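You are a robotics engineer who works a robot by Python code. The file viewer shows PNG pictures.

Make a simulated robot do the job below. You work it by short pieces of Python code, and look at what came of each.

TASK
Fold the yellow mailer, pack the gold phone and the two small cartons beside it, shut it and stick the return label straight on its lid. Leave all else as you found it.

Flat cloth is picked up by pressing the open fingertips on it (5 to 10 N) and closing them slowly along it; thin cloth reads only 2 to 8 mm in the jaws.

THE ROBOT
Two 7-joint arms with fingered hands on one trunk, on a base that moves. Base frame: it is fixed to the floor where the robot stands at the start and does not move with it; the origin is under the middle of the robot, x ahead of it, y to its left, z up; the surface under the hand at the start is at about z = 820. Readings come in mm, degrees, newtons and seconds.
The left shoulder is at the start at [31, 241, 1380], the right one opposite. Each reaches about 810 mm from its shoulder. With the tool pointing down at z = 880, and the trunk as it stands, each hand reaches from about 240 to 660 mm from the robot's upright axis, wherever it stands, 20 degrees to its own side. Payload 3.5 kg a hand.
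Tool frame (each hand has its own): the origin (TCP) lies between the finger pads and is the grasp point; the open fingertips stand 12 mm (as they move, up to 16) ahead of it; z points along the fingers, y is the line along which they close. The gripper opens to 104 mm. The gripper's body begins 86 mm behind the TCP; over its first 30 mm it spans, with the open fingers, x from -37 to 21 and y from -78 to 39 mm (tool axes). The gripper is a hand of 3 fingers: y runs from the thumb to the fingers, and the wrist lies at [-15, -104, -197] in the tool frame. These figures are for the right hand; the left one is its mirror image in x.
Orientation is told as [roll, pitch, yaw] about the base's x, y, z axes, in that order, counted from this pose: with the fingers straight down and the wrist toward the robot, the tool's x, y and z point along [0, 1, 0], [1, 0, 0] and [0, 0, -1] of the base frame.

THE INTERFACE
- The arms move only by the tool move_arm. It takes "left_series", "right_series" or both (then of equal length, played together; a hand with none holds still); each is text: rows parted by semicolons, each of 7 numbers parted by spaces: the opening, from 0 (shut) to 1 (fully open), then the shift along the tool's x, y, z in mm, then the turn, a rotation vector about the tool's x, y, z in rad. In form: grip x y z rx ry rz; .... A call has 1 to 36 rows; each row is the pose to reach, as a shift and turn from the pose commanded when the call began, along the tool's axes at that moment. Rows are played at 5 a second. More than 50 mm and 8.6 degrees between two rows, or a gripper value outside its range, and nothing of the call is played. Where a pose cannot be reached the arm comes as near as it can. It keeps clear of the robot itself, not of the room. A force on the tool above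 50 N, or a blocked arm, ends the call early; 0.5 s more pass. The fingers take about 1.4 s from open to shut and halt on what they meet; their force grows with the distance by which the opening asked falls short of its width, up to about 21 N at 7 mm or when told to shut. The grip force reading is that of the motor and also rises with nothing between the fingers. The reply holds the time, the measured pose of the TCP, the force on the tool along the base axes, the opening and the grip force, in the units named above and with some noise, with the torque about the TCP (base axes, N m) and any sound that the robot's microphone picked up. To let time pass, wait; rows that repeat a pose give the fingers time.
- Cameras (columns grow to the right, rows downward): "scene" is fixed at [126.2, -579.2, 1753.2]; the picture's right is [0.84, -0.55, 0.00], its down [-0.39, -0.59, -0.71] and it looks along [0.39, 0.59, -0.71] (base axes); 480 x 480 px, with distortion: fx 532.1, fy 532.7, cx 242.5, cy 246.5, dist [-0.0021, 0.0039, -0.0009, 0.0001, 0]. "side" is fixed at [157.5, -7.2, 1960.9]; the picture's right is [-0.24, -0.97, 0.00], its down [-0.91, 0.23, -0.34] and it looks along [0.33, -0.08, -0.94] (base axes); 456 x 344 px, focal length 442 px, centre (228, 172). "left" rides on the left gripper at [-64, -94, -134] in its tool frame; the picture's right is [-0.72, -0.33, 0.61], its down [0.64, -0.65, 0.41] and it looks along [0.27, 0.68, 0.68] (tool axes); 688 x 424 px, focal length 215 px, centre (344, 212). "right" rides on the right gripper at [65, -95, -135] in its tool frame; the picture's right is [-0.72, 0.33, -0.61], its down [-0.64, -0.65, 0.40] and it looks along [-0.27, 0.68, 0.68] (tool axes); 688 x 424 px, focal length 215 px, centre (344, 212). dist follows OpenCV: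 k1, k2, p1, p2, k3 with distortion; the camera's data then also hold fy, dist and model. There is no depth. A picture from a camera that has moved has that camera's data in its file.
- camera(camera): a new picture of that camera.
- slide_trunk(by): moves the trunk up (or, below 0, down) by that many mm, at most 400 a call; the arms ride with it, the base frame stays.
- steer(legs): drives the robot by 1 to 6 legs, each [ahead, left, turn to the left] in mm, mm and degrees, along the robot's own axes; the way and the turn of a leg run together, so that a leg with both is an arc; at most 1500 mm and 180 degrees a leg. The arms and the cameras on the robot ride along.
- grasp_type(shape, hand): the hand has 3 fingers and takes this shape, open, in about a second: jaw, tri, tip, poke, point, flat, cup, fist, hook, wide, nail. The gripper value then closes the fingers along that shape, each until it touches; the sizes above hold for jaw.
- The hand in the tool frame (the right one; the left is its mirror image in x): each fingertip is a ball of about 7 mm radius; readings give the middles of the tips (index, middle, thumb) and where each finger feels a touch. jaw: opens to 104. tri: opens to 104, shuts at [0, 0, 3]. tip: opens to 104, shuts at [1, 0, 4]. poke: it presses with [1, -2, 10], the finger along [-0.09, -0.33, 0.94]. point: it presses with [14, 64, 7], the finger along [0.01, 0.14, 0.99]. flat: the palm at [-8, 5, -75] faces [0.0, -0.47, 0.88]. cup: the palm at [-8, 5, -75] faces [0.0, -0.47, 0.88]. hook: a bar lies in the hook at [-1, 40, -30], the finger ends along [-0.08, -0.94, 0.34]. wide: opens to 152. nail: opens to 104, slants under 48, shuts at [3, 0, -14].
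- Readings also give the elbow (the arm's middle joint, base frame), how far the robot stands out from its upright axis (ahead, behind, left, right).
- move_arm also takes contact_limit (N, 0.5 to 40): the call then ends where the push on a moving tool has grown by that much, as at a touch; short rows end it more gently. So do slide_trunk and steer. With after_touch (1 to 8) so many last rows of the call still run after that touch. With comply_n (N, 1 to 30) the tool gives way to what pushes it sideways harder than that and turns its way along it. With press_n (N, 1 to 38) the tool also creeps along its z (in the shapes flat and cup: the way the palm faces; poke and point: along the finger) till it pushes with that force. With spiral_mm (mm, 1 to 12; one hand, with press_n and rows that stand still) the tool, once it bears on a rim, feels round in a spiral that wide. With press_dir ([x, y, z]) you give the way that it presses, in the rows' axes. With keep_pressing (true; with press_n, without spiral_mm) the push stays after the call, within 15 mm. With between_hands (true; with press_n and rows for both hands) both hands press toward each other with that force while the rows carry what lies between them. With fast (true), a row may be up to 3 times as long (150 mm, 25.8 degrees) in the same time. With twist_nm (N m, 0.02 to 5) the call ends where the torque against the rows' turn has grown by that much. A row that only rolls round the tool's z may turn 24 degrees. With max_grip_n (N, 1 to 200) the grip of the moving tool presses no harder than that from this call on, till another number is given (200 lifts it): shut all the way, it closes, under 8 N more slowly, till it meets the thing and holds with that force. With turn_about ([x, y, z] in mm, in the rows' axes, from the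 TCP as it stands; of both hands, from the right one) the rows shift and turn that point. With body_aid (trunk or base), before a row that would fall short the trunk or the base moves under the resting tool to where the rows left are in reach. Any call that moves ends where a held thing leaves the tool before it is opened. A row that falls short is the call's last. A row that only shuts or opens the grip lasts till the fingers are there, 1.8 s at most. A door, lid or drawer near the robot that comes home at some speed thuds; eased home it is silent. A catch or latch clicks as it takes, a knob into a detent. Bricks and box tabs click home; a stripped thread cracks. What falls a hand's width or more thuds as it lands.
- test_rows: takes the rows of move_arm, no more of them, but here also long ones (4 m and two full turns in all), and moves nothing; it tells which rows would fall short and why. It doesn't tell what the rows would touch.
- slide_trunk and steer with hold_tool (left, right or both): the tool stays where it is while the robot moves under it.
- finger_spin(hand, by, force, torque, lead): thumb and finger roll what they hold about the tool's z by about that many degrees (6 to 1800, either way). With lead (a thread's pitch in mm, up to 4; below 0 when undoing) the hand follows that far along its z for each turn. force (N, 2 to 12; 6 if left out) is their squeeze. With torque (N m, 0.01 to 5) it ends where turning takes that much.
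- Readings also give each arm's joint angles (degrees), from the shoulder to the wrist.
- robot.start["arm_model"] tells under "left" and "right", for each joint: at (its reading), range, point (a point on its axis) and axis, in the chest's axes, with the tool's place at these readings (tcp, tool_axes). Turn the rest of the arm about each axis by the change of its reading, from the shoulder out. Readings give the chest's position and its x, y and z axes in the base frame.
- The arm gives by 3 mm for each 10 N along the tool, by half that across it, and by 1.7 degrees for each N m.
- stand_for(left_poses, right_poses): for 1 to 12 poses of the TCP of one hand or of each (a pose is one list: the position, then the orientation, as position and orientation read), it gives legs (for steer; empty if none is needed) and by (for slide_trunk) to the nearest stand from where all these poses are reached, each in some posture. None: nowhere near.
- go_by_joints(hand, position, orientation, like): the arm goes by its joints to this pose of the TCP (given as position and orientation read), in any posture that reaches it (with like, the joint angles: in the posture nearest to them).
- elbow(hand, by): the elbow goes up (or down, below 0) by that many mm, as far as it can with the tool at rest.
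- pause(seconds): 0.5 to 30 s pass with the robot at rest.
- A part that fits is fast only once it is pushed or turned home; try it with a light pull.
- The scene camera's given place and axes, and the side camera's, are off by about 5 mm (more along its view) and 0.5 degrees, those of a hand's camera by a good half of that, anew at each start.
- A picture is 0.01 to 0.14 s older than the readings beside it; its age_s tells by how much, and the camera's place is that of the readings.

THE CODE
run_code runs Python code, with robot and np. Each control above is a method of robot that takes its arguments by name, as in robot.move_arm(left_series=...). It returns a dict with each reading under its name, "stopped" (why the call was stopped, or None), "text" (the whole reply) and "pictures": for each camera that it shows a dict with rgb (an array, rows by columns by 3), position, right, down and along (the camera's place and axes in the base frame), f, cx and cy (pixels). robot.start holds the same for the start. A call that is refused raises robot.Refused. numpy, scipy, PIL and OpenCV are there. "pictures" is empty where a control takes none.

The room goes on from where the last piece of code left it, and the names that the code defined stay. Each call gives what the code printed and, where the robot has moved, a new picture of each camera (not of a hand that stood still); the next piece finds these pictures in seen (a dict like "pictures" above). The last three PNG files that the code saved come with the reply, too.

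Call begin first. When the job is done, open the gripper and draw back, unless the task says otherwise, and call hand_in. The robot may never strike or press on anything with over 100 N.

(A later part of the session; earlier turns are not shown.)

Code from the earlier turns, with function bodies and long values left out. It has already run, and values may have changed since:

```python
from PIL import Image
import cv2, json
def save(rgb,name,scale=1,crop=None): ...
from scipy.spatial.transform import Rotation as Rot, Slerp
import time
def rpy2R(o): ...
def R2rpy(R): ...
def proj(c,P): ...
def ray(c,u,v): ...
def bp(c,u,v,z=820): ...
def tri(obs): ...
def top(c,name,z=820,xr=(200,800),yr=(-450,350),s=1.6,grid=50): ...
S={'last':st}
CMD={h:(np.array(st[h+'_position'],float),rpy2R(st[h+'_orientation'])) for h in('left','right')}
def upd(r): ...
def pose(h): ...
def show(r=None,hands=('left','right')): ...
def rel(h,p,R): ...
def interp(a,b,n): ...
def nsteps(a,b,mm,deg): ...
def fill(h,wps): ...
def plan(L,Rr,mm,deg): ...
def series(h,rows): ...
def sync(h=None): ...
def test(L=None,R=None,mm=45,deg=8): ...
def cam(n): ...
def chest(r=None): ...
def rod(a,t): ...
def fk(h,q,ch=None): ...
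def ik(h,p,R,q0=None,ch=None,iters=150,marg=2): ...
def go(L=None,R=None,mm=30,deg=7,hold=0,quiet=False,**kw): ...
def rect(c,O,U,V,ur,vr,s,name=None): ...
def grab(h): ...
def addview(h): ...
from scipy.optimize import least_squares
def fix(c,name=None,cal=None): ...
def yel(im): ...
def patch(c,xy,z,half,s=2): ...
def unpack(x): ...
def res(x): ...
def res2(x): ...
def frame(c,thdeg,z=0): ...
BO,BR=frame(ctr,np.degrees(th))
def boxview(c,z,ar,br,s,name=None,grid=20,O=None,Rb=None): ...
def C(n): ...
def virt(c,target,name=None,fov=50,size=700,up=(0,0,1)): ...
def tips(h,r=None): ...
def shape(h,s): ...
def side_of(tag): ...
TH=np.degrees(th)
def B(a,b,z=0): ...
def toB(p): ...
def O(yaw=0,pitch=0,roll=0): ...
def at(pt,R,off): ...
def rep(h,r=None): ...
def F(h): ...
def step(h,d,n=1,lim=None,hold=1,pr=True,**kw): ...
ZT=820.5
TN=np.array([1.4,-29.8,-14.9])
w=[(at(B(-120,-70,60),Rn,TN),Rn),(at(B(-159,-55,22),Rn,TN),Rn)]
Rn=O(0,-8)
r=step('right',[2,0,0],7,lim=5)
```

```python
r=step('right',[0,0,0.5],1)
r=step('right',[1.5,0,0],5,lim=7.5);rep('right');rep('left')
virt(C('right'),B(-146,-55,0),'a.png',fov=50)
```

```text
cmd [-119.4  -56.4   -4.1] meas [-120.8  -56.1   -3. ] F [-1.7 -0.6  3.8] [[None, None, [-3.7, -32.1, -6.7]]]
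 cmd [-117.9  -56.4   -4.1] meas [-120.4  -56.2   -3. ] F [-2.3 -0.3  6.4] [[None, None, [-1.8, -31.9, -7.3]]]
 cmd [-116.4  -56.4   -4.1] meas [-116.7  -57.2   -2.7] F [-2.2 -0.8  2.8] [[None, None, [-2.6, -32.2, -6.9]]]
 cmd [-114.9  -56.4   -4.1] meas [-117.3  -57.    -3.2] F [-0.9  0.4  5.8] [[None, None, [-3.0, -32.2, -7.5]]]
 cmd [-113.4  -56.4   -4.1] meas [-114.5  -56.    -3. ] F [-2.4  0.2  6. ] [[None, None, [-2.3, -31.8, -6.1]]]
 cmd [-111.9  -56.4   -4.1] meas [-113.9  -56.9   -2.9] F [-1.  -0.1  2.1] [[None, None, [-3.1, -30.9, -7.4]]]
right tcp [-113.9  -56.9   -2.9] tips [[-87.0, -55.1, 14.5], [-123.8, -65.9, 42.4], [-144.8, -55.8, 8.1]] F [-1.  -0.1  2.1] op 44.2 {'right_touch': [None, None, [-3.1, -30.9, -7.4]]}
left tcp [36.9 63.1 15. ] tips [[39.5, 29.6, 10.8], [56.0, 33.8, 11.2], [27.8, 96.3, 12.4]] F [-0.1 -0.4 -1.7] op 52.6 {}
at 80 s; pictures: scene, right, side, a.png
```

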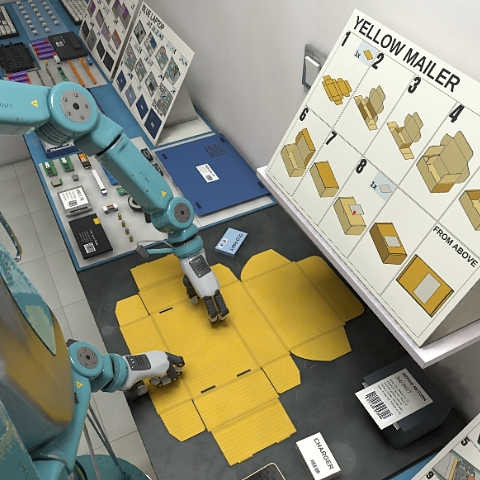

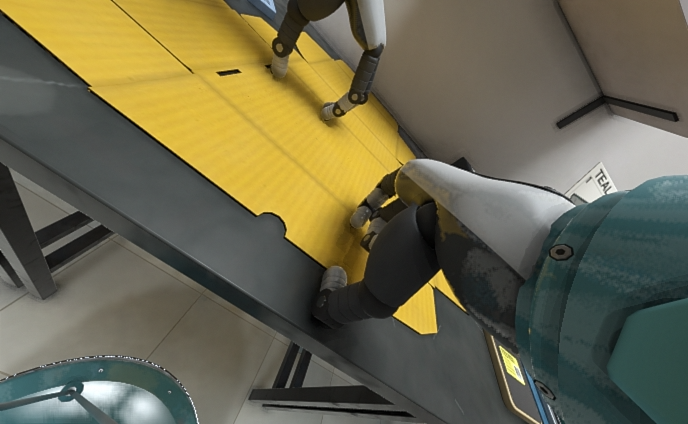

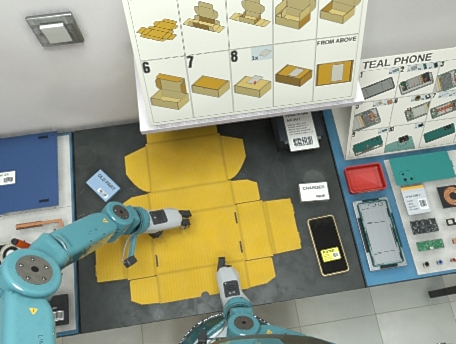

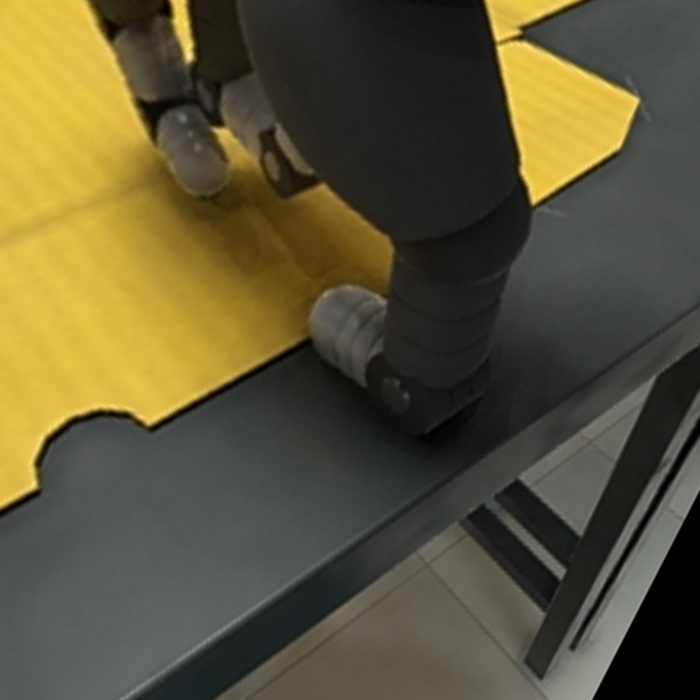

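```python
sync('left')
go(R=[(CMD['right'][0]+BR@[-8,0,3],),(CMD['right'][0]+BR@[-10,0,25],)],quiet=True)
A_=74.3;BS=114.5;BE=112.;HW=71.;HO=72.;HS=6.;HI=69.5;LD=143.;LB=104.;TK=66.
def mir(P,sa=1,sb=1): return [(a*sa,b*sb) for a,b in P]
PAN={}
def addp(n,par,poly,hp,hd): PAN[n]=dict(par=par,poly=np.array(poly,float),hp=np.array(hp,float),hd=np.array(hd,float))
addp('base',None,[(-A_,-BS),(A_,-BS),(A_,BS),(-A_,BS)],(0,0),(1,0))
fe=-A_-HW
notch=[(fe+10.5*np.sin(t),10.5*np.cos(t)) for t in np.linspace(0,np.pi,7)]
addp('front','base',[(-A_,-BE),(-A_,BE),(fe,BE)]+notch+[(fe,-BE)],(-A_,0),(-1,0))
addp('back','base',[(A_,-BE),(A_+HW,-BE),(A_+HW,BE),(A_,BE)],(A_,0),(1,0))
l0=A_+HW;l1=l0+LD
addp('lid','back',[(l0,-LB),(l1,-LB),(l1,LB),(l0,LB)],(l0,0),(1,0))
cr=[(l1+TK-20+20*np.sin(t),80+20*np.cos(t)) for t in np.linspace(0,np.pi/2,5)]
addp('tuck','lid',[(l1,100)]+cr+mir(cr[::-1],1,-1)+[(l1,-100)],(l1,0),(1,0))
for s,k in((1,'L'),(-1,'R')):
    addp('dust'+k,'lid',mir([(l0+1.5,LB),(l0+4,LB+13),(l0+11,LB+25),(l0+23,LB+37),(l0+40,LB+49),(l0+63,LB+62),(l0+116,LB+62),(l1-7,LB)],1,s),(0,s*LB),(0,s))
    ear=[(A_+3.3,BE),(A_+3.3,BE+66),(A_+7,BE+69.5),(A_+53,BE+69.5),(A_+66,BE+45),(A_+69.5,BE)]
    addp('eF'+k,'front',mir(ear,-1,s),(0,s*BE),(0,s));addp('eB'+k,'back',mir(ear,1,s),(0,s*BE),(0,s))
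    b1=BS+HO;b2=b1+HS;b3=b2+HI
    addp('side'+k,'base',mir([(-76,BS),(76,BS),(76,b1),(-76,b1)],1,s),(0,s*BS),(0,s))
    addp('strip'+k,'side'+k,mir([(-72,b1),(72,b1),(72,b2),(-72,b2)],1,s),(0,s*b1),(0,s))
    addp('in'+k,'strip'+k,mir([(-72,b2),(72,b2),(68.5,b3),(53,b3),(52,b3+2.7),(26,b3+2.7),(25,b3),(-25,b3),(-26,b3+2.7),(-52,b3+2.7),(-53,b3),(-68.5,b3)],1,s),(0,s*b2),(0,s))
SLOTS=[np.array(mir([(24,106.2),(54.5,106.2),(54.5,110.6),(24,110.6)],sa,sb)) for sa in(1,-1) for sb in(1,-1)]
X={n:0. for n in PAN if n!='base'};X.update(x=BO[0],y=BO[1],th=TH,z=0.,rx=0.,ry=0.)
def tfs(X):
    Rb=Rot.from_euler('xyz',[X['rx'],X['ry'],X['th']],degrees=True).as_matrix();T={'base':(Rb,np.array([X['x'],X['y'],ZT+1.0+X['z']]))}
    for n,p in PAN.items():
        if n=='base':continue
        Rp,tp=T[p['par']];ax=np.cross(np.r_[p['hd'],0],[0,0,1.]);Ri=rod(ax,np.radians(X[n]));h=np.r_[p['hp'],0]
        T[n]=(Rp@Ri,tp+Rp@(h-Ri@h))
    return T
def ppt(n,a,b,off=0,XX=None):
    R,t=tfs(XX or X)[n];return R@np.array([a,b,off])+t
def polys(X):
    T=tfs(X);return {n:np.c_[p['poly'],np.zeros(len(p['poly']))]@T[n][0].T+T[n][1] for n,p in PAN.items()},T
def overlay(c,name=None,s=2,XX=None,crop=None):
    Pz,T=polys(XX or X);im=cv2.resize(c['rgb'],None,fx=s,fy=s,interpolation=cv2.INTER_CUBIC)
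    for P in list(Pz.values())+[np.c_[q,np.zeros(4)]@T['base'][0].T+T['base'][1] for q in SLOTS]:
        for i in range(len(P)):
            seg=np.linspace(P[i],P[(i+1)%len(P)],8);ok=(seg-c['position'])@c['along']>15
            uv=proj(c,seg[ok])*s
            if len(uv)>1: cv2.polylines(im,[np.round((uv-0.5)*16).astype(np.int32)],False,(255,0,60),1,cv2.LINE_AA,4)
    if crop: im=im[crop[1]*s:crop[3]*s,crop[0]*s:crop[2]*s]
    if name: Image.fromarray(im).save(name)
    return im
# edge samples
SAMP=[]
for n,p in list(PAN.items())+[('base',dict(poly=q,slot=1)) for q in SLOTS]:
    P=p['poly'];area=np.sum(P[:,0]*np.roll(P[:,1],-1)-P[:,1]*np.roll(P[:,0],-1))
    for i in range(len(P)):
        a,b=P[i],P[(i+1)%len(P)];L=np.linalg.norm(b-a)
        if L<4: continue
        d=(b-a)/L;nn=np.array([d[1],-d[0]])*np.sign(area)*(-1 if 'slot' in p else 1);k=max(1,int(L/(4 if 'slot' in p else 7)))
        for t in (np.arange(k)+0.5)/k: SAMP.append((n,np.r_[a+(b-a)*t,0],np.r_[d,0],np.r_[nn,0],'slot' in p))
SN=np.array([s[0] for s in SAMP]);SP=np.array([s[1] for s in SAMP]);SD=np.array([s[2] for s in SAMP]);SO=np.array([s[3] for s in SAMP]);SS=np.array([s[4] for s in SAMP])
SIDX={n:np.where(SN==n)[0] for n in PAN}
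def samples(X):
    T=tfs(X);P=np.zeros_like(SP);D=P.copy();N=P.copy()
    for n,i in SIDX.items():
        R,t=T[n];P[i]=SP[i]@R.T+t;D[i]=SD[i]@R.T;N[i]=SO[i]@R.T
    return P,D,N,T
from matplotlib.path import Path
```

```text
Traceback (most recent call last):
  File "code20", line 64, in <module>
    from matplotlib.path import Path
ModuleNotFoundError: No module named 'matplotlib'
at 81 s; pictures: scene, right, side
```

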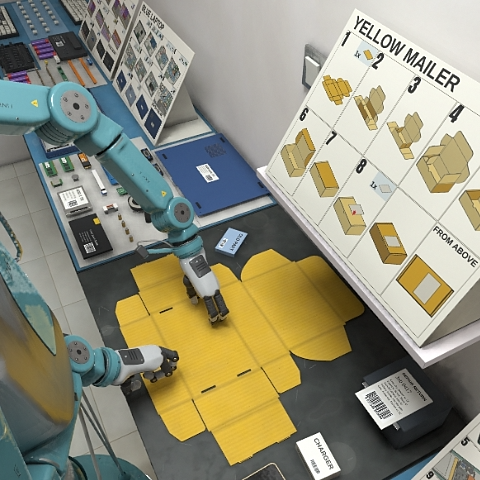

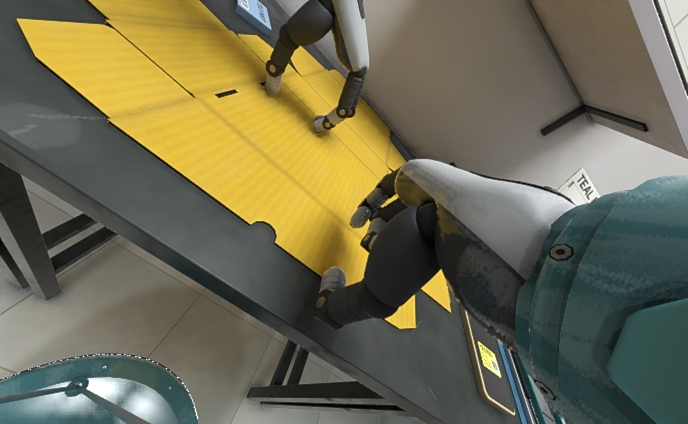

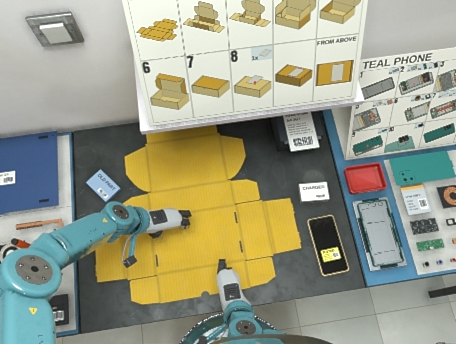

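```python
def inpoly(Q,P):
    x,y=Q[:,0:1],Q[:,1:2];x1,y1=P[:,0][None],P[:,1][None];x2,y2=np.roll(P[:,0],-1)[None],np.roll(P[:,1],-1)[None]
    c=((y1>y)!=(y2>y))&(x<(x2-x1)*(y-y1)/(y2-y1+1e-12)+x1);return c.sum(1)%2==1
def hits(o,Dr,T):
    tb=np.full(len(Dr),np.inf)
    for n,p in PAN.items():
        R,t=T[n];ol=(o-t)@R;dl=Dr@R;tt=-ol[2]/(dl[:,2]+1e-12);Q=ol[:2]+tt[:,None]*dl[:,:2]
        ins=inpoly(Q,p['poly'])&(tt>0)
        if n=='base':
            for q in SLOTS: ins&=~inpoly(Q,q)
        tb=np.where(ins,np.minimum(tb,tt),tb)
    return tb
def yness(rgb):
    im=rgb.astype(np.float32);return np.clip((np.minimum(im[...,0],im[...,1]*1.25)-im[...,2]),0,255)
def bil(I,uv): return cv2.remap(I,(uv[...,0]-0.5).astype(np.float32),(uv[...,1]-0.5).astype(np.float32),cv2.INTER_LINEAR,borderMode=cv2.BORDER_REPLICATE)
def corr(c,X,rng,interior=False):
    P,D,N,T=samples(X);H,W=c['rgb'].shape[:2]
    uv=proj(c,P);dep=(P-c['position'])@c['along']
    ok=(dep>30)&(uv[:,0]>3)&(uv[:,0]<W-3)&(uv[:,1]>3)&(uv[:,1]<H-3)
    tn=proj(c,P+D)-uv;tn/=np.linalg.norm(tn,axis=1,keepdims=True)+1e-9;nn=np.c_[tn[:,1],-tn[:,0]]
    nn*=np.sign(np.sum((proj(c,P+N)-uv)*nn,1))[:,None]
    def rays(q):
        d=c['along']+((q[:,0]-c['cx'])/c['f'])[:,None]*c['right']+((q[:,1]-c['cy'])/c.get('fy',c['f']))[:,None]*c['down'];return d
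    d0=(P-c['position'])/dep[:,None];vis=hits(c['position'],d0,T)>dep-2.5
    sil=np.isinf(hits(c['position'],rays(uv+nn*1.0),T))&(np.isinf(hits(c['position'],rays(uv+nn*2.5),T))|SS)
    i=np.where(ok&vis&sil)[0]
    if 'Y' not in c: c['Y']=yness(c['rgb'])
    out=[]
    if len(i):
        g=np.arange(-rng-1.5,rng+1.51,0.5);pr=bil(c['Y'],uv[i,None]+g[None,:,None]*nn[i,None])
        gr=pr[:,:-4]-pr[:,4:];gg=g[2:-2];sc=gr*(1-0.4*abs(gg)/(rng+0.5));k=np.clip(sc.argmax(1),1,len(gg)-2);r=np.arange(len(i))
        m=gr[r,k];off=gg[k]+0.5*np.clip(0.5*(gr[r,k-1]-gr[r,k+1])/(gr[r,k-1]-2*m+gr[r,k+1]-1e-6),-1,1)
        good=(m>25)&(pr[r,k+4]<0.55*pr[r,k])&(abs(off)<rng)
        out.append((i[good],(uv[i]+off[:,None]*nn[i])[good],nn[i][good],np.ones(good.sum())))
    if interior:
        i=np.where(ok&vis&~sil&(hits(c['position'],rays(uv+nn*2.5),T)>dep+8))[0]
        if len(i):
            if 'G' not in c: c['G']=c['rgb'][...,:2].astype(np.float32).mean(2)
            g=np.arange(-rng-1.5,rng+1.51,0.5);q=uv[i,None]+g[None,:,None]*nn[i,None]
            pr=sum(bil(c['G'],q+tn[i,None]*e) for e in(-1.5,0,1.5))/3;py=bil(c['Y'],q)
            gr=abs(pr[:,:-4]-pr[:,4:])*((py[:,:-4]>30)&(py[:,4:]>30));gg=g[2:-2];k=(gr*(1-0.4*abs(gg)/(rng+0.5))).argmax(1);r=np.arange(len(i));good=gr[r,k]>9
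            out.append((i[good],(uv[i]+gg[k][:,None]*nn[i])[good],nn[i][good],np.full(good.sum(),0.6)))
    if not out: return np.zeros(0,int),np.zeros((0,2)),np.zeros((0,2)),np.zeros(0)
    return tuple(np.concatenate(z) for z in zip(*out))
def fit(cs,keys,rngs=(8,5,3,2),interior=False,pr=True):
    X0=dict(X)
    for rng in rngs:
        K=[corr(c,X,rng,interior) for c in cs]
        def f(v):
            XX=dict(X);XX.update(zip(keys,v));P=samples(XX)[0]
            return np.concatenate([np.sum((proj(c,P[i])-q)*n,1)*w for c,(i,q,n,w) in zip(cs,K)]+[(v-[X0[k] for k in keys])/25])
        s=least_squares(f,[X[k] for k in keys],loss='cauchy',f_scale=max(0.6,rng/4),max_nfev=15);X.update(zip(keys,map(float,s.x)))
    if pr: print('fit',{k:round(X[k],1) for k in keys},[len(k[0]) for k in K],'med',round(float(np.median(abs(s.fun))),2))
def reframe():
    global BO,BR,TH
    TH=X['th'];BO,BR=frame((X['x'],X['y']),TH)
def allc(): return [C(n) for n in('side','scene','left','right')]
def mosaic(cs,name='a.png',XX=None):
    d={c['name']:c for c in cs};rows=[]
    a=overlay(d['side'],s=4,XX=XX,crop=(80,130,310,320));b=overlay(d['scene'],s=3,XX=XX,crop=(105,190,370,475))
    b=cv2.resize(b,(int(b.shape[1]*a.shape[0]/b.shape[0]),a.shape[0]));r1=np.hstack([a,b])
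    r2=np.hstack([overlay(d[h],s=2,XX=XX) for h in('left','right')]);r2=cv2.resize(r2,(r1.shape[1],int(r2.shape[0]*r1.shape[1]/r2.shape[1])),interpolation=cv2.INTER_AREA)
    Image.fromarray(np.vstack([r1,r2])).save(name)
cs=allc();t0=time.time();fit(cs,['x','y','th']);print(time.time()-t0)
for c in cs:
    Xs=dict(X);fit([c],['x','y','th'],(3,2));X.update(Xs)
reframe();mosaic(cs)
```

```text
fit {'x': 404.5, 'y': 6.0, 'th': -4.8} [197, 277, 195, 163] med 0.31
0.5049574375152588
fit {'x': 404.8, 'y': 6.9, 'th': -4.8} [196] med 0.2
fit {'x': 404.7, 'y': 6.3, 'th': -4.8} [278] med 0.22
fit {'x': 404.6, 'y': 5.8, 'th': -4.8} [196] med 0.27
fit {'x': 403.2, 'y': 6.3, 'th': -4.8} [174] med 0.49
at 81 s; pictures: a.png
```

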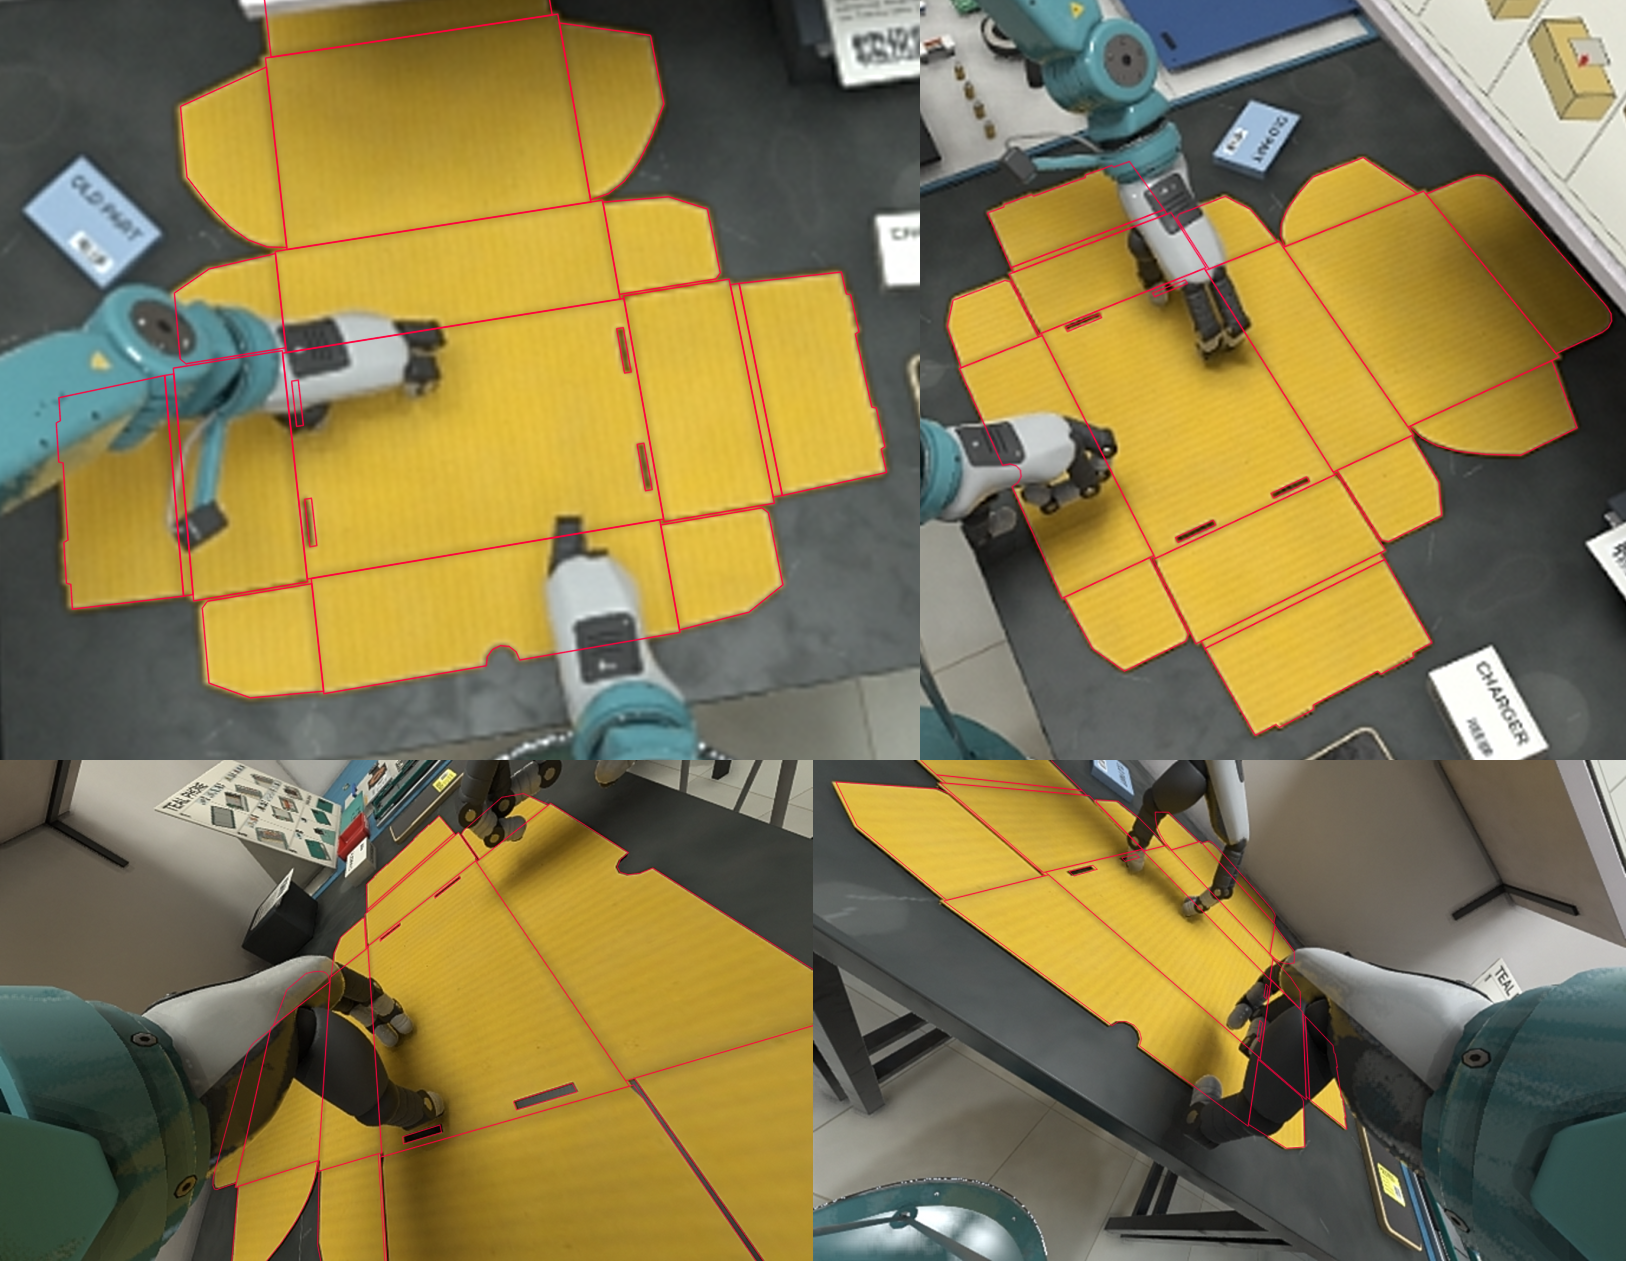

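```python
c=C('left');print(toB(c['position']))
go(R=[(B(-110,20,75),O(0,0))],quiet=True,hold=2)
ims=[]
for g in(0.3,0.45,0.5,0.55,0.6,0.7):
    go(R=[(None,None,g)],hold=3,quiet=True)
    c=C('left');p,R=pose('right')
    im=np.ascontiguousarray(rect(c,p,R[:,1]*-1,-R[:,2],(-65,65),(-15,45),5.3))
    for t in np.array(S['last']['right_fingertips'])[[0,2]]:
        cv2.circle(im,(int((-t[1]+65)*5.3),int((45+t[2])*5.3)),37,(255,0,0),1)
    cv2.putText(im,str(g),(5,20),0,0.7,(255,0,0),2);ims.append(im);print(g,S['last']['right_opening'],S['last']['right_fingertips'])
Image.fromarray(np.vstack([np.hstack(ims[i:i+2]) for i in(0,2,4)])).save('a.png')
```

```text
[-60.9 142.1 151.3]
0.3 31.6 [[1.6, 23.4, -14.3], [-9.1, -3.6, -46.2], [1.6, -24.3, -15.1]]
0.45 47.0 [[0.6, 30.9, -14.2], [-9.1, -3.6, -46.2], [0.7, -31.1, -14.0]]
0.5 52.3 [[-0.5, 33.4, -11.1], [-9.1, -3.6, -46.2], [-0.2, -34.1, -11.5]]
0.55 57.2 [[-0.2, 36.4, -6.7], [-9.1, -3.6, -46.2], [-0.1, -35.5, -7.7]]
0.6 62.5 [[-1.4, 38.5, -3.2], [-9.1, -3.6, -46.2], [0.1, -38.9, -3.3]]
0.7 72.1 [[-0.1, 42.0, 4.1], [-9.1, -3.6, -46.2], [-0.4, -43.3, 2.3]]
at 90 s; pictures: scene, right, side, a.png
```

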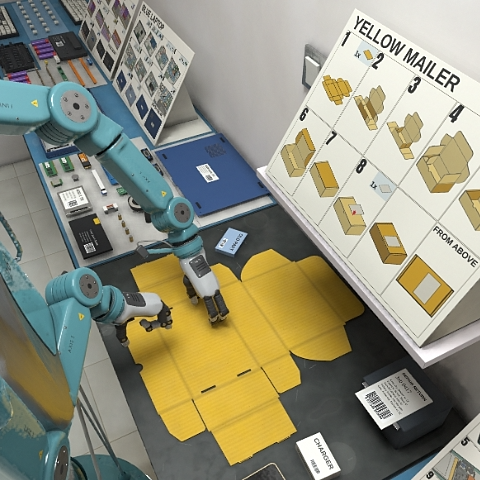

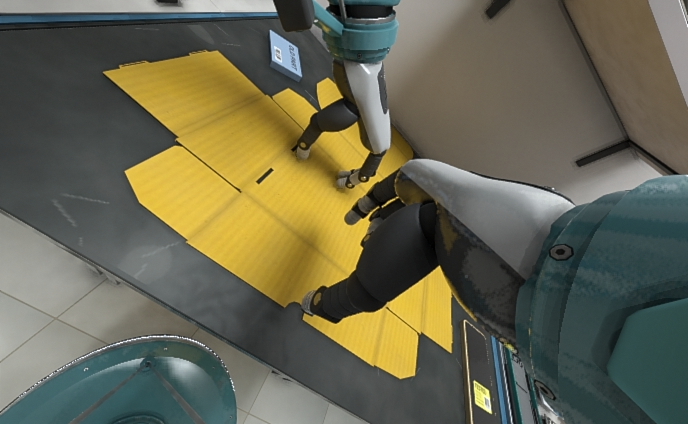

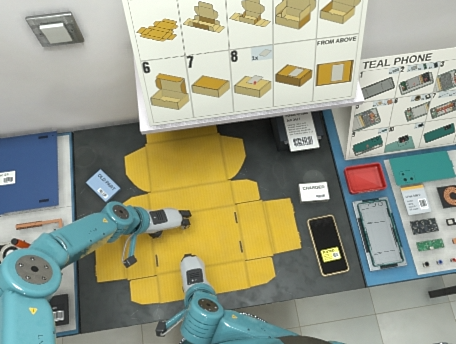

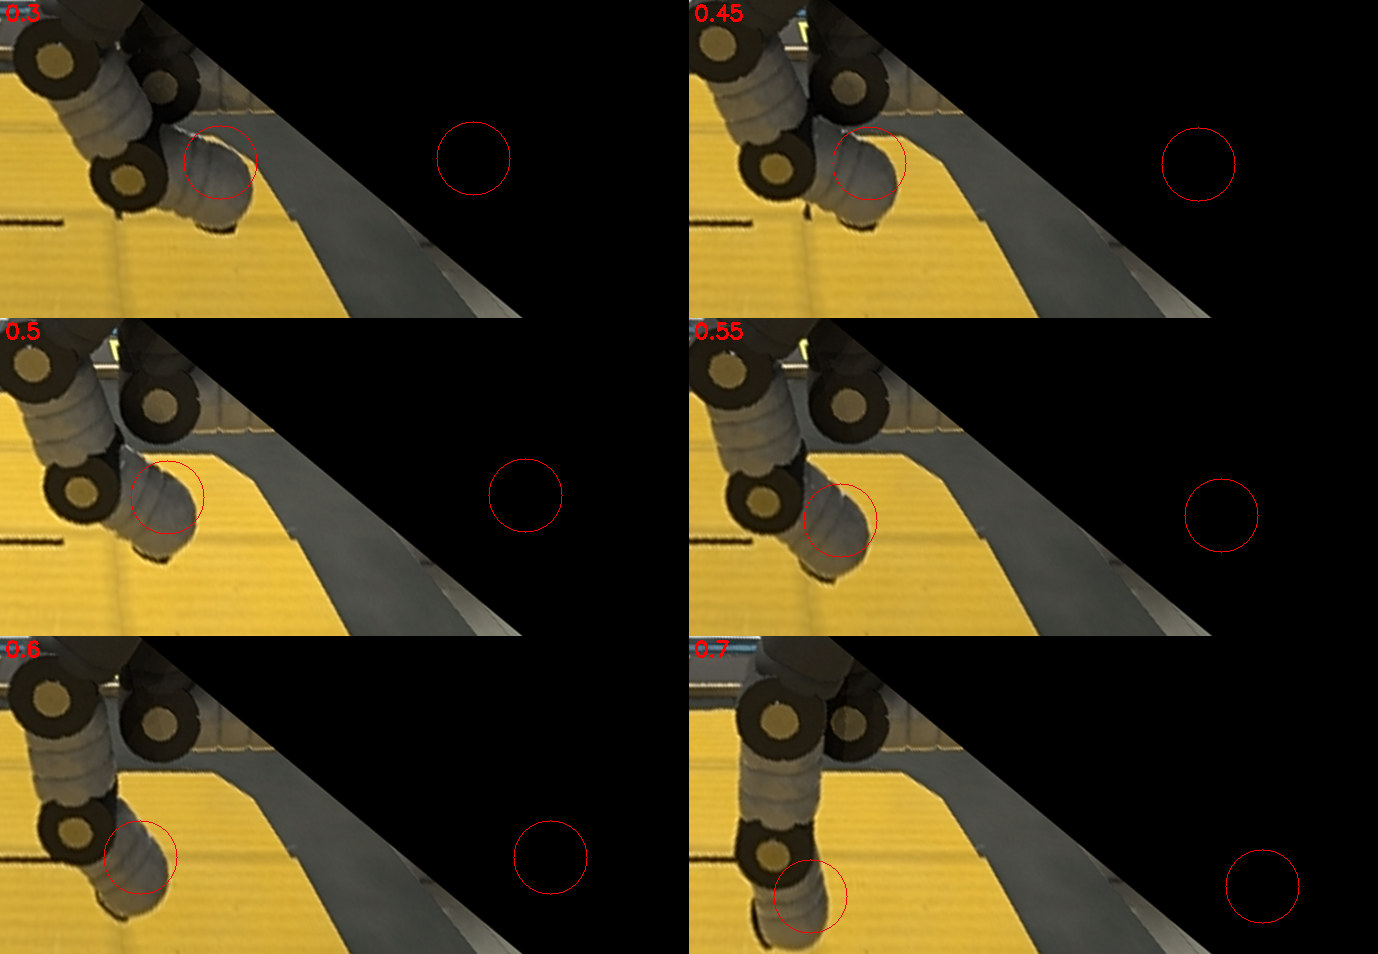

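```python
def press(h,n=10,rows=5,**kw):
    r=go(**{('L' if h=='left' else 'R'):[(None,)]},hold=rows-1,press_n=n,keep_pressing=True,quiet=True,**kw);rep(h);return r
r=press('left',12);print([l for l in r['text'].split('\n') if 'push' in l or 'press' in l])
Rn=O(0,-8);TN=np.array([-0.2,-34.1,-11.5])
go(R=[(at(B(-160,-55,40),Rn,TN),Rn,0.5),(at(B(-160,-55,12),Rn,TN),Rn)],quiet=True,hold=1);rep('right')
r=step('right',[0,0,-1],8,lim=2.2);rep('right');rep('left')
r=step('right',[1.5,0,0],8,lim=7);rep('right');rep('left')
virt(C('right'),B(-146,-55,0),'a.png',fov=40)
```

```text
left tcp [30.3 63.8 15.1] tips [[32.6, 30.3, 11.1], [49.1, 34.2, 11.4], [21.3, 97.4, 11.9]] F [-1.8 -0.3 12.2] op 52.6 {'left_mean force': [-1.7, 0.7, 11.6], 'left_touch': [[-10.3, 35.0, 11.6], [8.4, 32.3, 11.8], [-3.6, -38.7, 12.8]]}
['left_still pressing with: 12']
right tcp [-125.1  -55.8    4.7] tips [[-93.3, -55.2, 20.1], [-134.8, -64.9, 50.0], [-159.3, -54.6, 11.7]] F [-0.2  0.3 -0.6] op 51.6 {}
 cmd [-124.6  -54.8    4.4] meas [-125.2  -56.2    4.2] F [ 0.2  0.1 -0.6] []
 cmd [-124.6  -54.8    3.4] meas [-125.1  -56.5    3.6] F [0.8 0.2 0.1] []
 cmd [-124.6  -54.8    2.4] meas [-125.2  -54.7    1.7] F [-0.2  0.4  0.6] []
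 cmd [-124.6  -54.8    1.4] meas [-123.4  -56.3    0. ] F [-0.3 -0.1 -0.5] []
 cmd [-124.6  -54.8    0.4] meas [-124.1  -56.9    0.5] F [ 0.2 -0.6  0.5] []
 cmd [-124.6  -54.8   -0.6] meas [-123.7  -55.9    0.2] F [-0.2 -0.7  2.2] [[None, None, [-4.0, -29.3, -3.0]]]
right tcp [-123.7  -55.9    0.2] tips [[-91.9, -55.3, 15.5], [-133.3, -65.0, 45.5], [-158.2, -56.2, 7.6]] F [-0.2 -0.7  2.2] op 52.2 {'right_touch': [None, None, [-4.0, -29.3, -3.0]]}
left tcp [31.1 62.1 14. ] tips [[33.4, 28.6, 10.0], [49.9, 32.7, 10.0], [21.7, 95.2, 10.0]] F [-0.7 -0.9 10.4] op 53.1 {'left_touch': [None, [9.1, 32.1, 12.1], [-3.0, -39.5, 12.5]]}
 cmd [-123.1  -54.8   -0.6] meas [-123.6  -56.     1.1] F [ 0.4 -0.5  4. ] [[None, None, [-2.7, -29.9, -3.9]]]
 cmd [-121.6  -54.8   -0.6] meas [-122.   -55.5    0.8] F [-2.1  0.5  4.1] [[None, None, [-3.0, -31.1, -3.6]]]
 cmd [-120.1  -54.8   -0.6] meas [-120.8  -55.4    0.1] F [-0.5 -0.4  2.7] [[None, None, [-3.2, -29.3, -3.2]]]
 cmd [-118.6  -54.8   -0.6] meas [-118.7  -55.6   -0.6] F [ 0.4 -0.1  3.7] [[None, None, [-2.3, -29.8, -2.5]]]
 cmd [-117.1  -54.8   -0.6] meas [-116.6  -55.7    0.6] F [-0.2  0.3  4.3] [[None, None, [-0.3, -29.5, -4.8]]]
 cmd [-115.6  -54.8   -0.6] meas [-116.8  -55.3    0. ] F [-2.8 -0.4  3.2] [[None, None, [0.1, -31.2, -4.8]]]
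  !! right off by 3.1 mm 0.4 deg [-2.8 -0.2  1.1]
 cmd [-114.1  -54.8   -0.6] meas [-116.9  -55.2    0.5] F [-4.4  0.3  4.7] [[None, None, [1.0, -30.4, -4.8]]]
  !! right off by 4.0 mm 0.4 deg [-3.8  0.1  1. ]
 cmd [-112.6  -54.8   -0.6] meas [-116.5  -55.     0.4] F [-5.  -1.2  3.9] [[None, None, [-0.3, -29.6, -4.9]]]
right tcp [-116.5  -55.     0.4] tips [[-84.7, -54.3, 15.9], [-126.3, -64.0, 45.7], [-151.7, -54.2, 7.1]] F [-5.  -1.2  3.9] op 52.5 {'right_touch': [None, None, [-0.3, -29.6, -4.9]]}
left tcp [31.4 63.5 14.1] tips [[34.2, 28.8, 11.4], [50.4, 34.5, 9.4], [22.5, 96.1, 11.0]] F [ 1.3  0.3 13. ] op 51.9 {'left_touch': [None, [7.7, 32.1, 12.0], [-3.4, -38.6, 12.2]]}
at 106 s; pictures: scene, right, side, a.png
```

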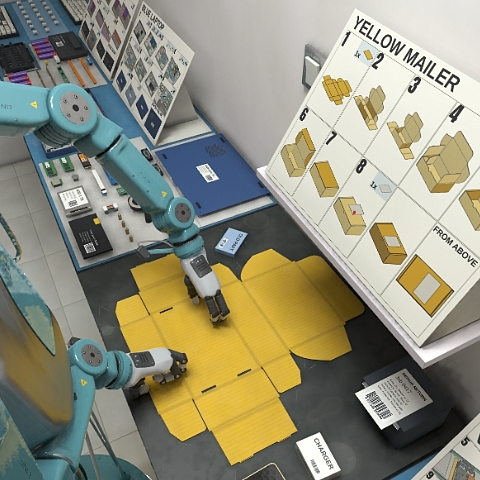

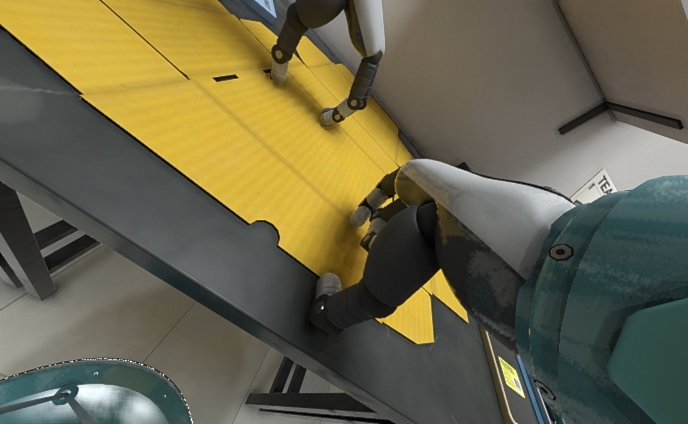

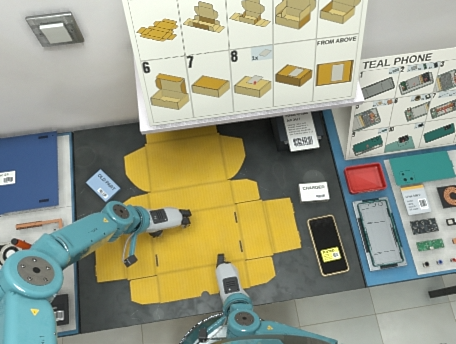

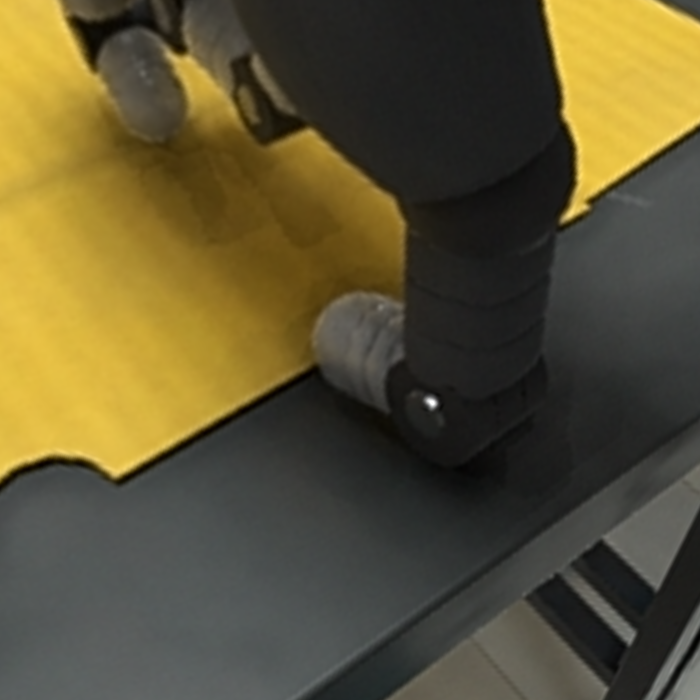

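```python
r=step('right',[0.1,0,2],5,lim=9);rep('right')
virt(C('right'),B(-146,-55,0),'a.png',fov=60)
```

```text
cmd [-112.5  -54.8    1.4] meas [-114.3  -55.     0.3] F [-4.  -1.3  0.3] [[None, None, [-1.3, -30.0, -3.8]]]
 cmd [-112.4  -54.8    3.4] meas [-113.5  -54.4    3. ] F [-3.  -1.  -0.5] [[None, None, [-1.3, -30.4, -2.4]]]
 cmd [-112.3  -54.8    5.4] meas [-113.4  -55.8    4.7] F [-2.9 -0.8 -0.2] [[None, None, [-0.8, -29.9, -3.1]]]
 cmd [-112.2  -54.8    7.4] meas [-112.3  -55.9    7.4] F [ 0.9  0.8 -0.7] []
 cmd [-112.1  -54.8    9.4] meas [-111.3  -55.7    9.5] F [ 0.4  0.3 -0.3] []
right tcp [-111.3  -55.7    9.5] tips [[-79.6, -55.0, 25.1], [-121.3, -64.6, 54.8], [-146.3, -55.1, 17.1]] F [ 0.4  0.3 -0.3] op 52.3 {}
at 110 s; pictures: scene, right, side, a.png
```

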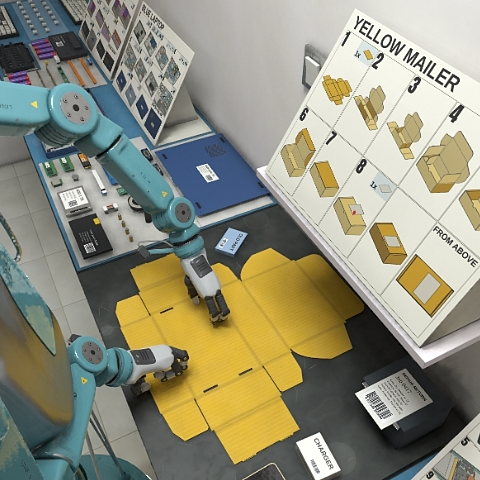

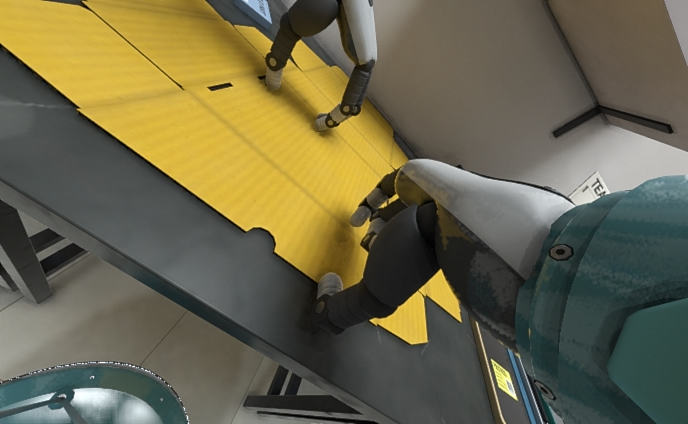

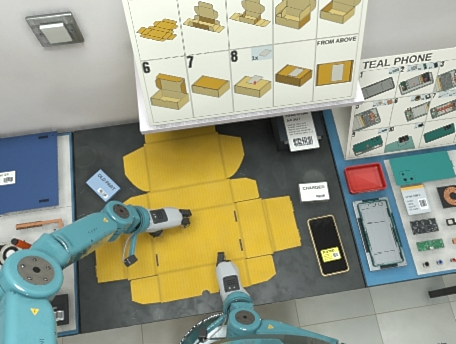

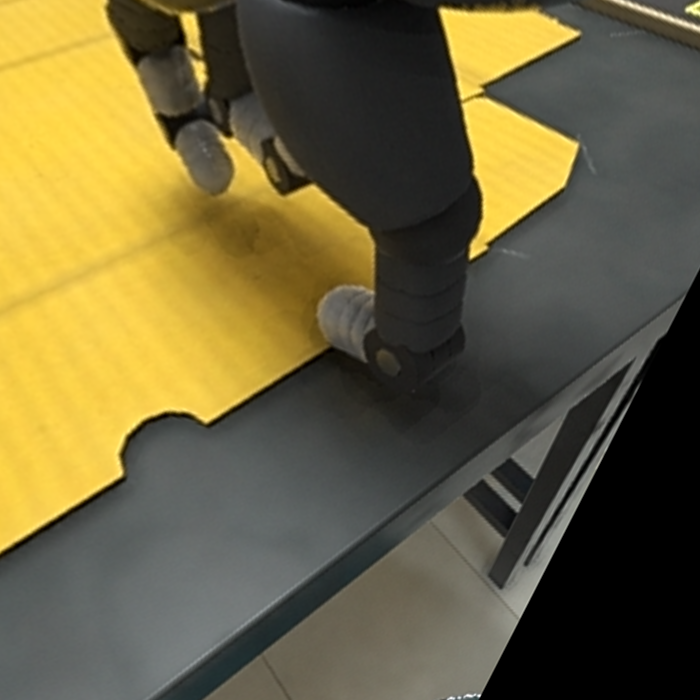

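```python
cs=allc();fit(cs,['x','y','th','front']);reframe()
Rn=O(25,-9)
go(R=[(CMD['right'][0]+BR@[-12,0,3],),(at(B(-157,20,14),Rn,TN)+BR@[0,0,0],Rn)],quiet=True,hold=1);rep('right')
go(R=[(at(B(-157,35,11),Rn,TN),Rn)],quiet=True,hold=1)
r=step('right',[0,0,-1],8,lim=2.8);rep('right');rep('left')
r=step('right',[1.5,0,0],9,lim=8);rep('right');rep('left')
virt(C('right'),B(-146,35,0),'a.png',fov=40)
```

```text
fit {'x': 406.9, 'y': 5.5, 'th': -3.9, 'front': -0.2} [197, 281, 179, 162] med 0.39
right tcp [-125.6   34.2    8.4] tips [[-97.3, 48.0, 24.4], [-131.5, 21.7, 53.6], [-157.8, 20.0, 15.6]] F [-0.5  0.2  0.4] op 52.3 {}
 cmd [-124.9   50.2    4. ] meas [-125.8   51.9    3.9] F [0.1 0.  0.4] []
 cmd [-124.9   50.2    3. ] meas [-126.4   50.1    2.5] F [-0.1  0.3  0.3] []
 cmd [-124.9   50.2    2. ] meas [-125.2   50.9    0.4] F [ 0.3  0.2 -0.5] []
 cmd [-124.9   50.2    1. ] meas [-125.4   50.6   -0.1] F [-0.1  0.3  1.1] [[None, None, [-2.6, -28.6, -3.6]]]
 cmd [-124.9   50.2   -0. ] meas [-127.1   49.6    0.3] F [ 0.1 -0.2  2.6] [[None, None, [-4.5, -29.8, -3.6]]]
 cmd [-124.9   50.2   -1. ] meas [-127.    49.5    0.5] F [-0.3 -0.3  3.9] [[None, None, [-4.3, -29.2, -4.0]]]
right tcp [-127.    49.5    0.5] tips [[-98.6, 63.3, 16.4], [-132.8, 37.1, 45.7], [-158.8, 34.6, 7.3]] F [-0.3 -0.3  3.9] op 51.8 {'right_touch': [None, None, [-4.3, -29.2, -4.0]]}
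left tcp [31.1 62.3 15. ] tips [[32.6, 28.4, 11.0], [49.2, 33.2, 11.3], [22.5, 95.8, 11.4]] F [ 1.1 -1.1 13. ] op 52.0 {'left_touch': [[-10.1, 35.3, 11.7], [7.6, 32.5, 12.8], [-4.1, -37.7, 12.3]]}
  !! right off by 3.6 mm 0.5 deg [-3.3 -0.3  1.4]
 cmd [-123.4   50.2   -1. ] meas [-126.7   49.7    0.4] F [-0.9 -1.2  7.9] [[None, None, [-3.9, -30.1, -3.7]]]
right tcp [-126.7   49.7    0.4] tips [[-98.2, 63.4, 16.2], [-132.4, 37.2, 45.6], [-158.5, 34.7, 7.3]] F [-0.9 -1.2  7.9] op 51.8 {'right_touch': [None, None, [-3.9, -30.1, -3.7]]}
left tcp [31.  62.4 15. ] tips [[32.6, 28.5, 11.1], [49.2, 33.3, 11.3], [22.3, 95.9, 11.4]] F [ 0.9 -1.4 13.2] op 52.0 {'left_touch': [[-10.2, 34.6, 11.7], [7.5, 31.4, 12.2], [-3.5, -38.4, 11.3]]}
at 118 s; pictures: scene, right, side, a.png
```

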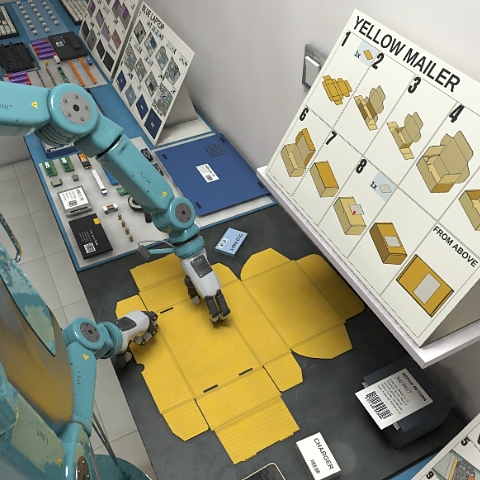

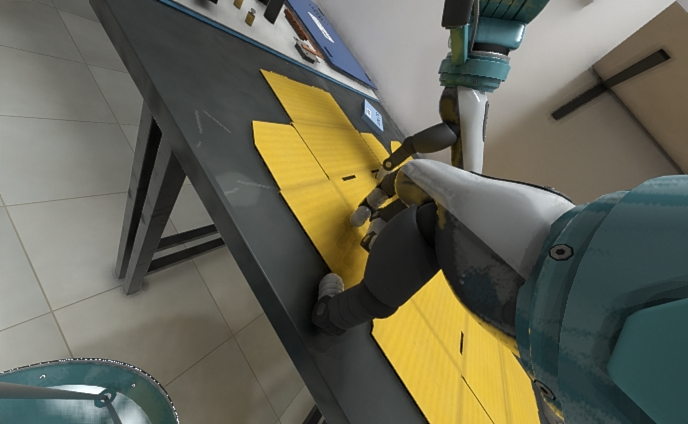

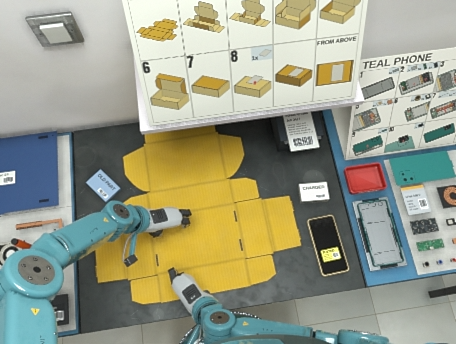

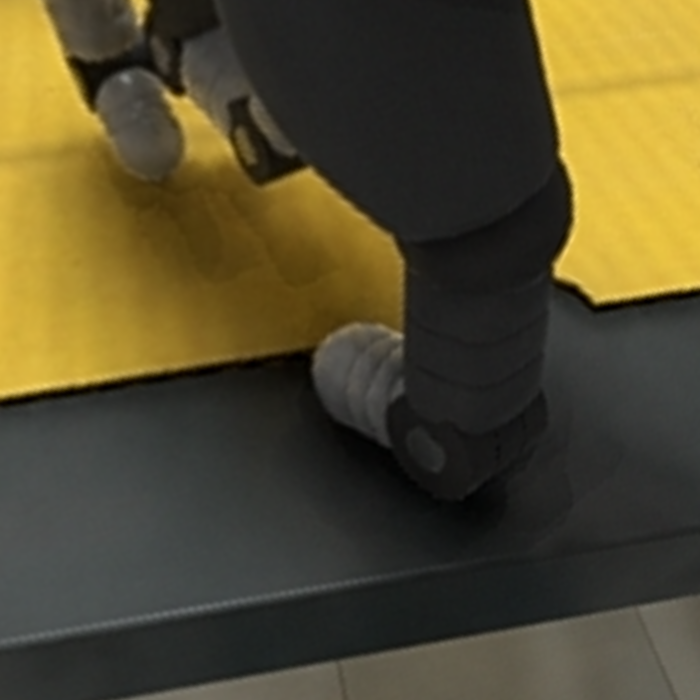

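```python
def stepF(h,d,n,fz=(2,5),limh=6):
    for i in range(n):
        f=F(h);dz=0.5 if f[2]>fz[1] else(-0.5 if f[2]<fz[0] else 0)
        r=step(h,[d[0],d[1],dz],1)
        if r['stopped'] or np.hypot(*F(h)[:2])>limh: break
step('right',[0,0,0.7])
stepF('right',[1.5,0],10,limh=5);rep('right');rep('left')
virt(C('right'),B(-146,35,0),'a.png',fov=40)
```

```text
!! right off by 3.1 mm 0.5 deg [-3.1 -0.3 -0.2]
 cmd [-123.4   50.2   -0.3] meas [-126.5   49.7   -0.5] F [-0.2 -0.6  6. ] [[None, None, [-3.0, -29.9, -3.6]]]
  !! right off by 3.0 mm 0.5 deg [-3.  -0.4  0. ]
 cmd [-121.9   50.2    0.2] meas [-124.9   49.6    0.2] F [-1.8 -1.   5.8] [[None, None, [-2.2, -30.1, -3.1]]]
 cmd [-120.4   50.2    0.7] meas [-123.1   49.4   -0.1] F [-1.4 -0.3  3.6] [[None, None, [-2.1, -29.7, -3.0]]]
 cmd [-118.9   50.2    0.7] meas [-120.7   49.7    0.5] F [-0.8 -0.8  4.5] [[None, None, [-1.2, -30.1, -3.7]]]
  !! right off by 3.6 mm 0.5 deg [-2.7  2.3 -0.4]
 cmd [-117.4   50.2    0.7] meas [-120.3   52.3    0.3] F [-1.1  0.3  2.9] [[None, None, [-0.7, -29.8, -4.8]]]
 cmd [-115.9   50.2    0.7] meas [-117.7   49.6    1. ] F [-3.4  0.1  3.8] [[None, None, [-1.5, -30.6, -5.0]]]
  !! right off by 3.7 mm 0.4 deg [-3.6 -0.4  0.6]
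 cmd [-114.4   50.2    0.7] meas [-118.    49.6    1.3] F [-5.5 -0.1  5.8] [[None, None, [-0.8, -30.9, -4.2]]]
right tcp [-118.    49.6    1.3] tips [[-89.5, 63.3, 17.2], [-123.7, 37.0, 46.5], [-151.8, 35.6, 8.0]] F [-5.5 -0.1  5.8] op 51.7 {'right_touch': [None, None, [-0.8, -30.9, -4.2]]}
left tcp [30.3 63.  14.2] tips [[31.7, 29.0, 10.3], [48.4, 33.8, 10.6], [21.2, 96.7, 11.3]] F [ 0.8 -0.1 11.4] op 52.4 {'left_touch': [[-10.2, 35.1, 11.5], [7.9, 32.0, 11.9], [-3.2, -39.4, 11.1]]}
at 123 s; pictures: scene, right, side, a.png
```

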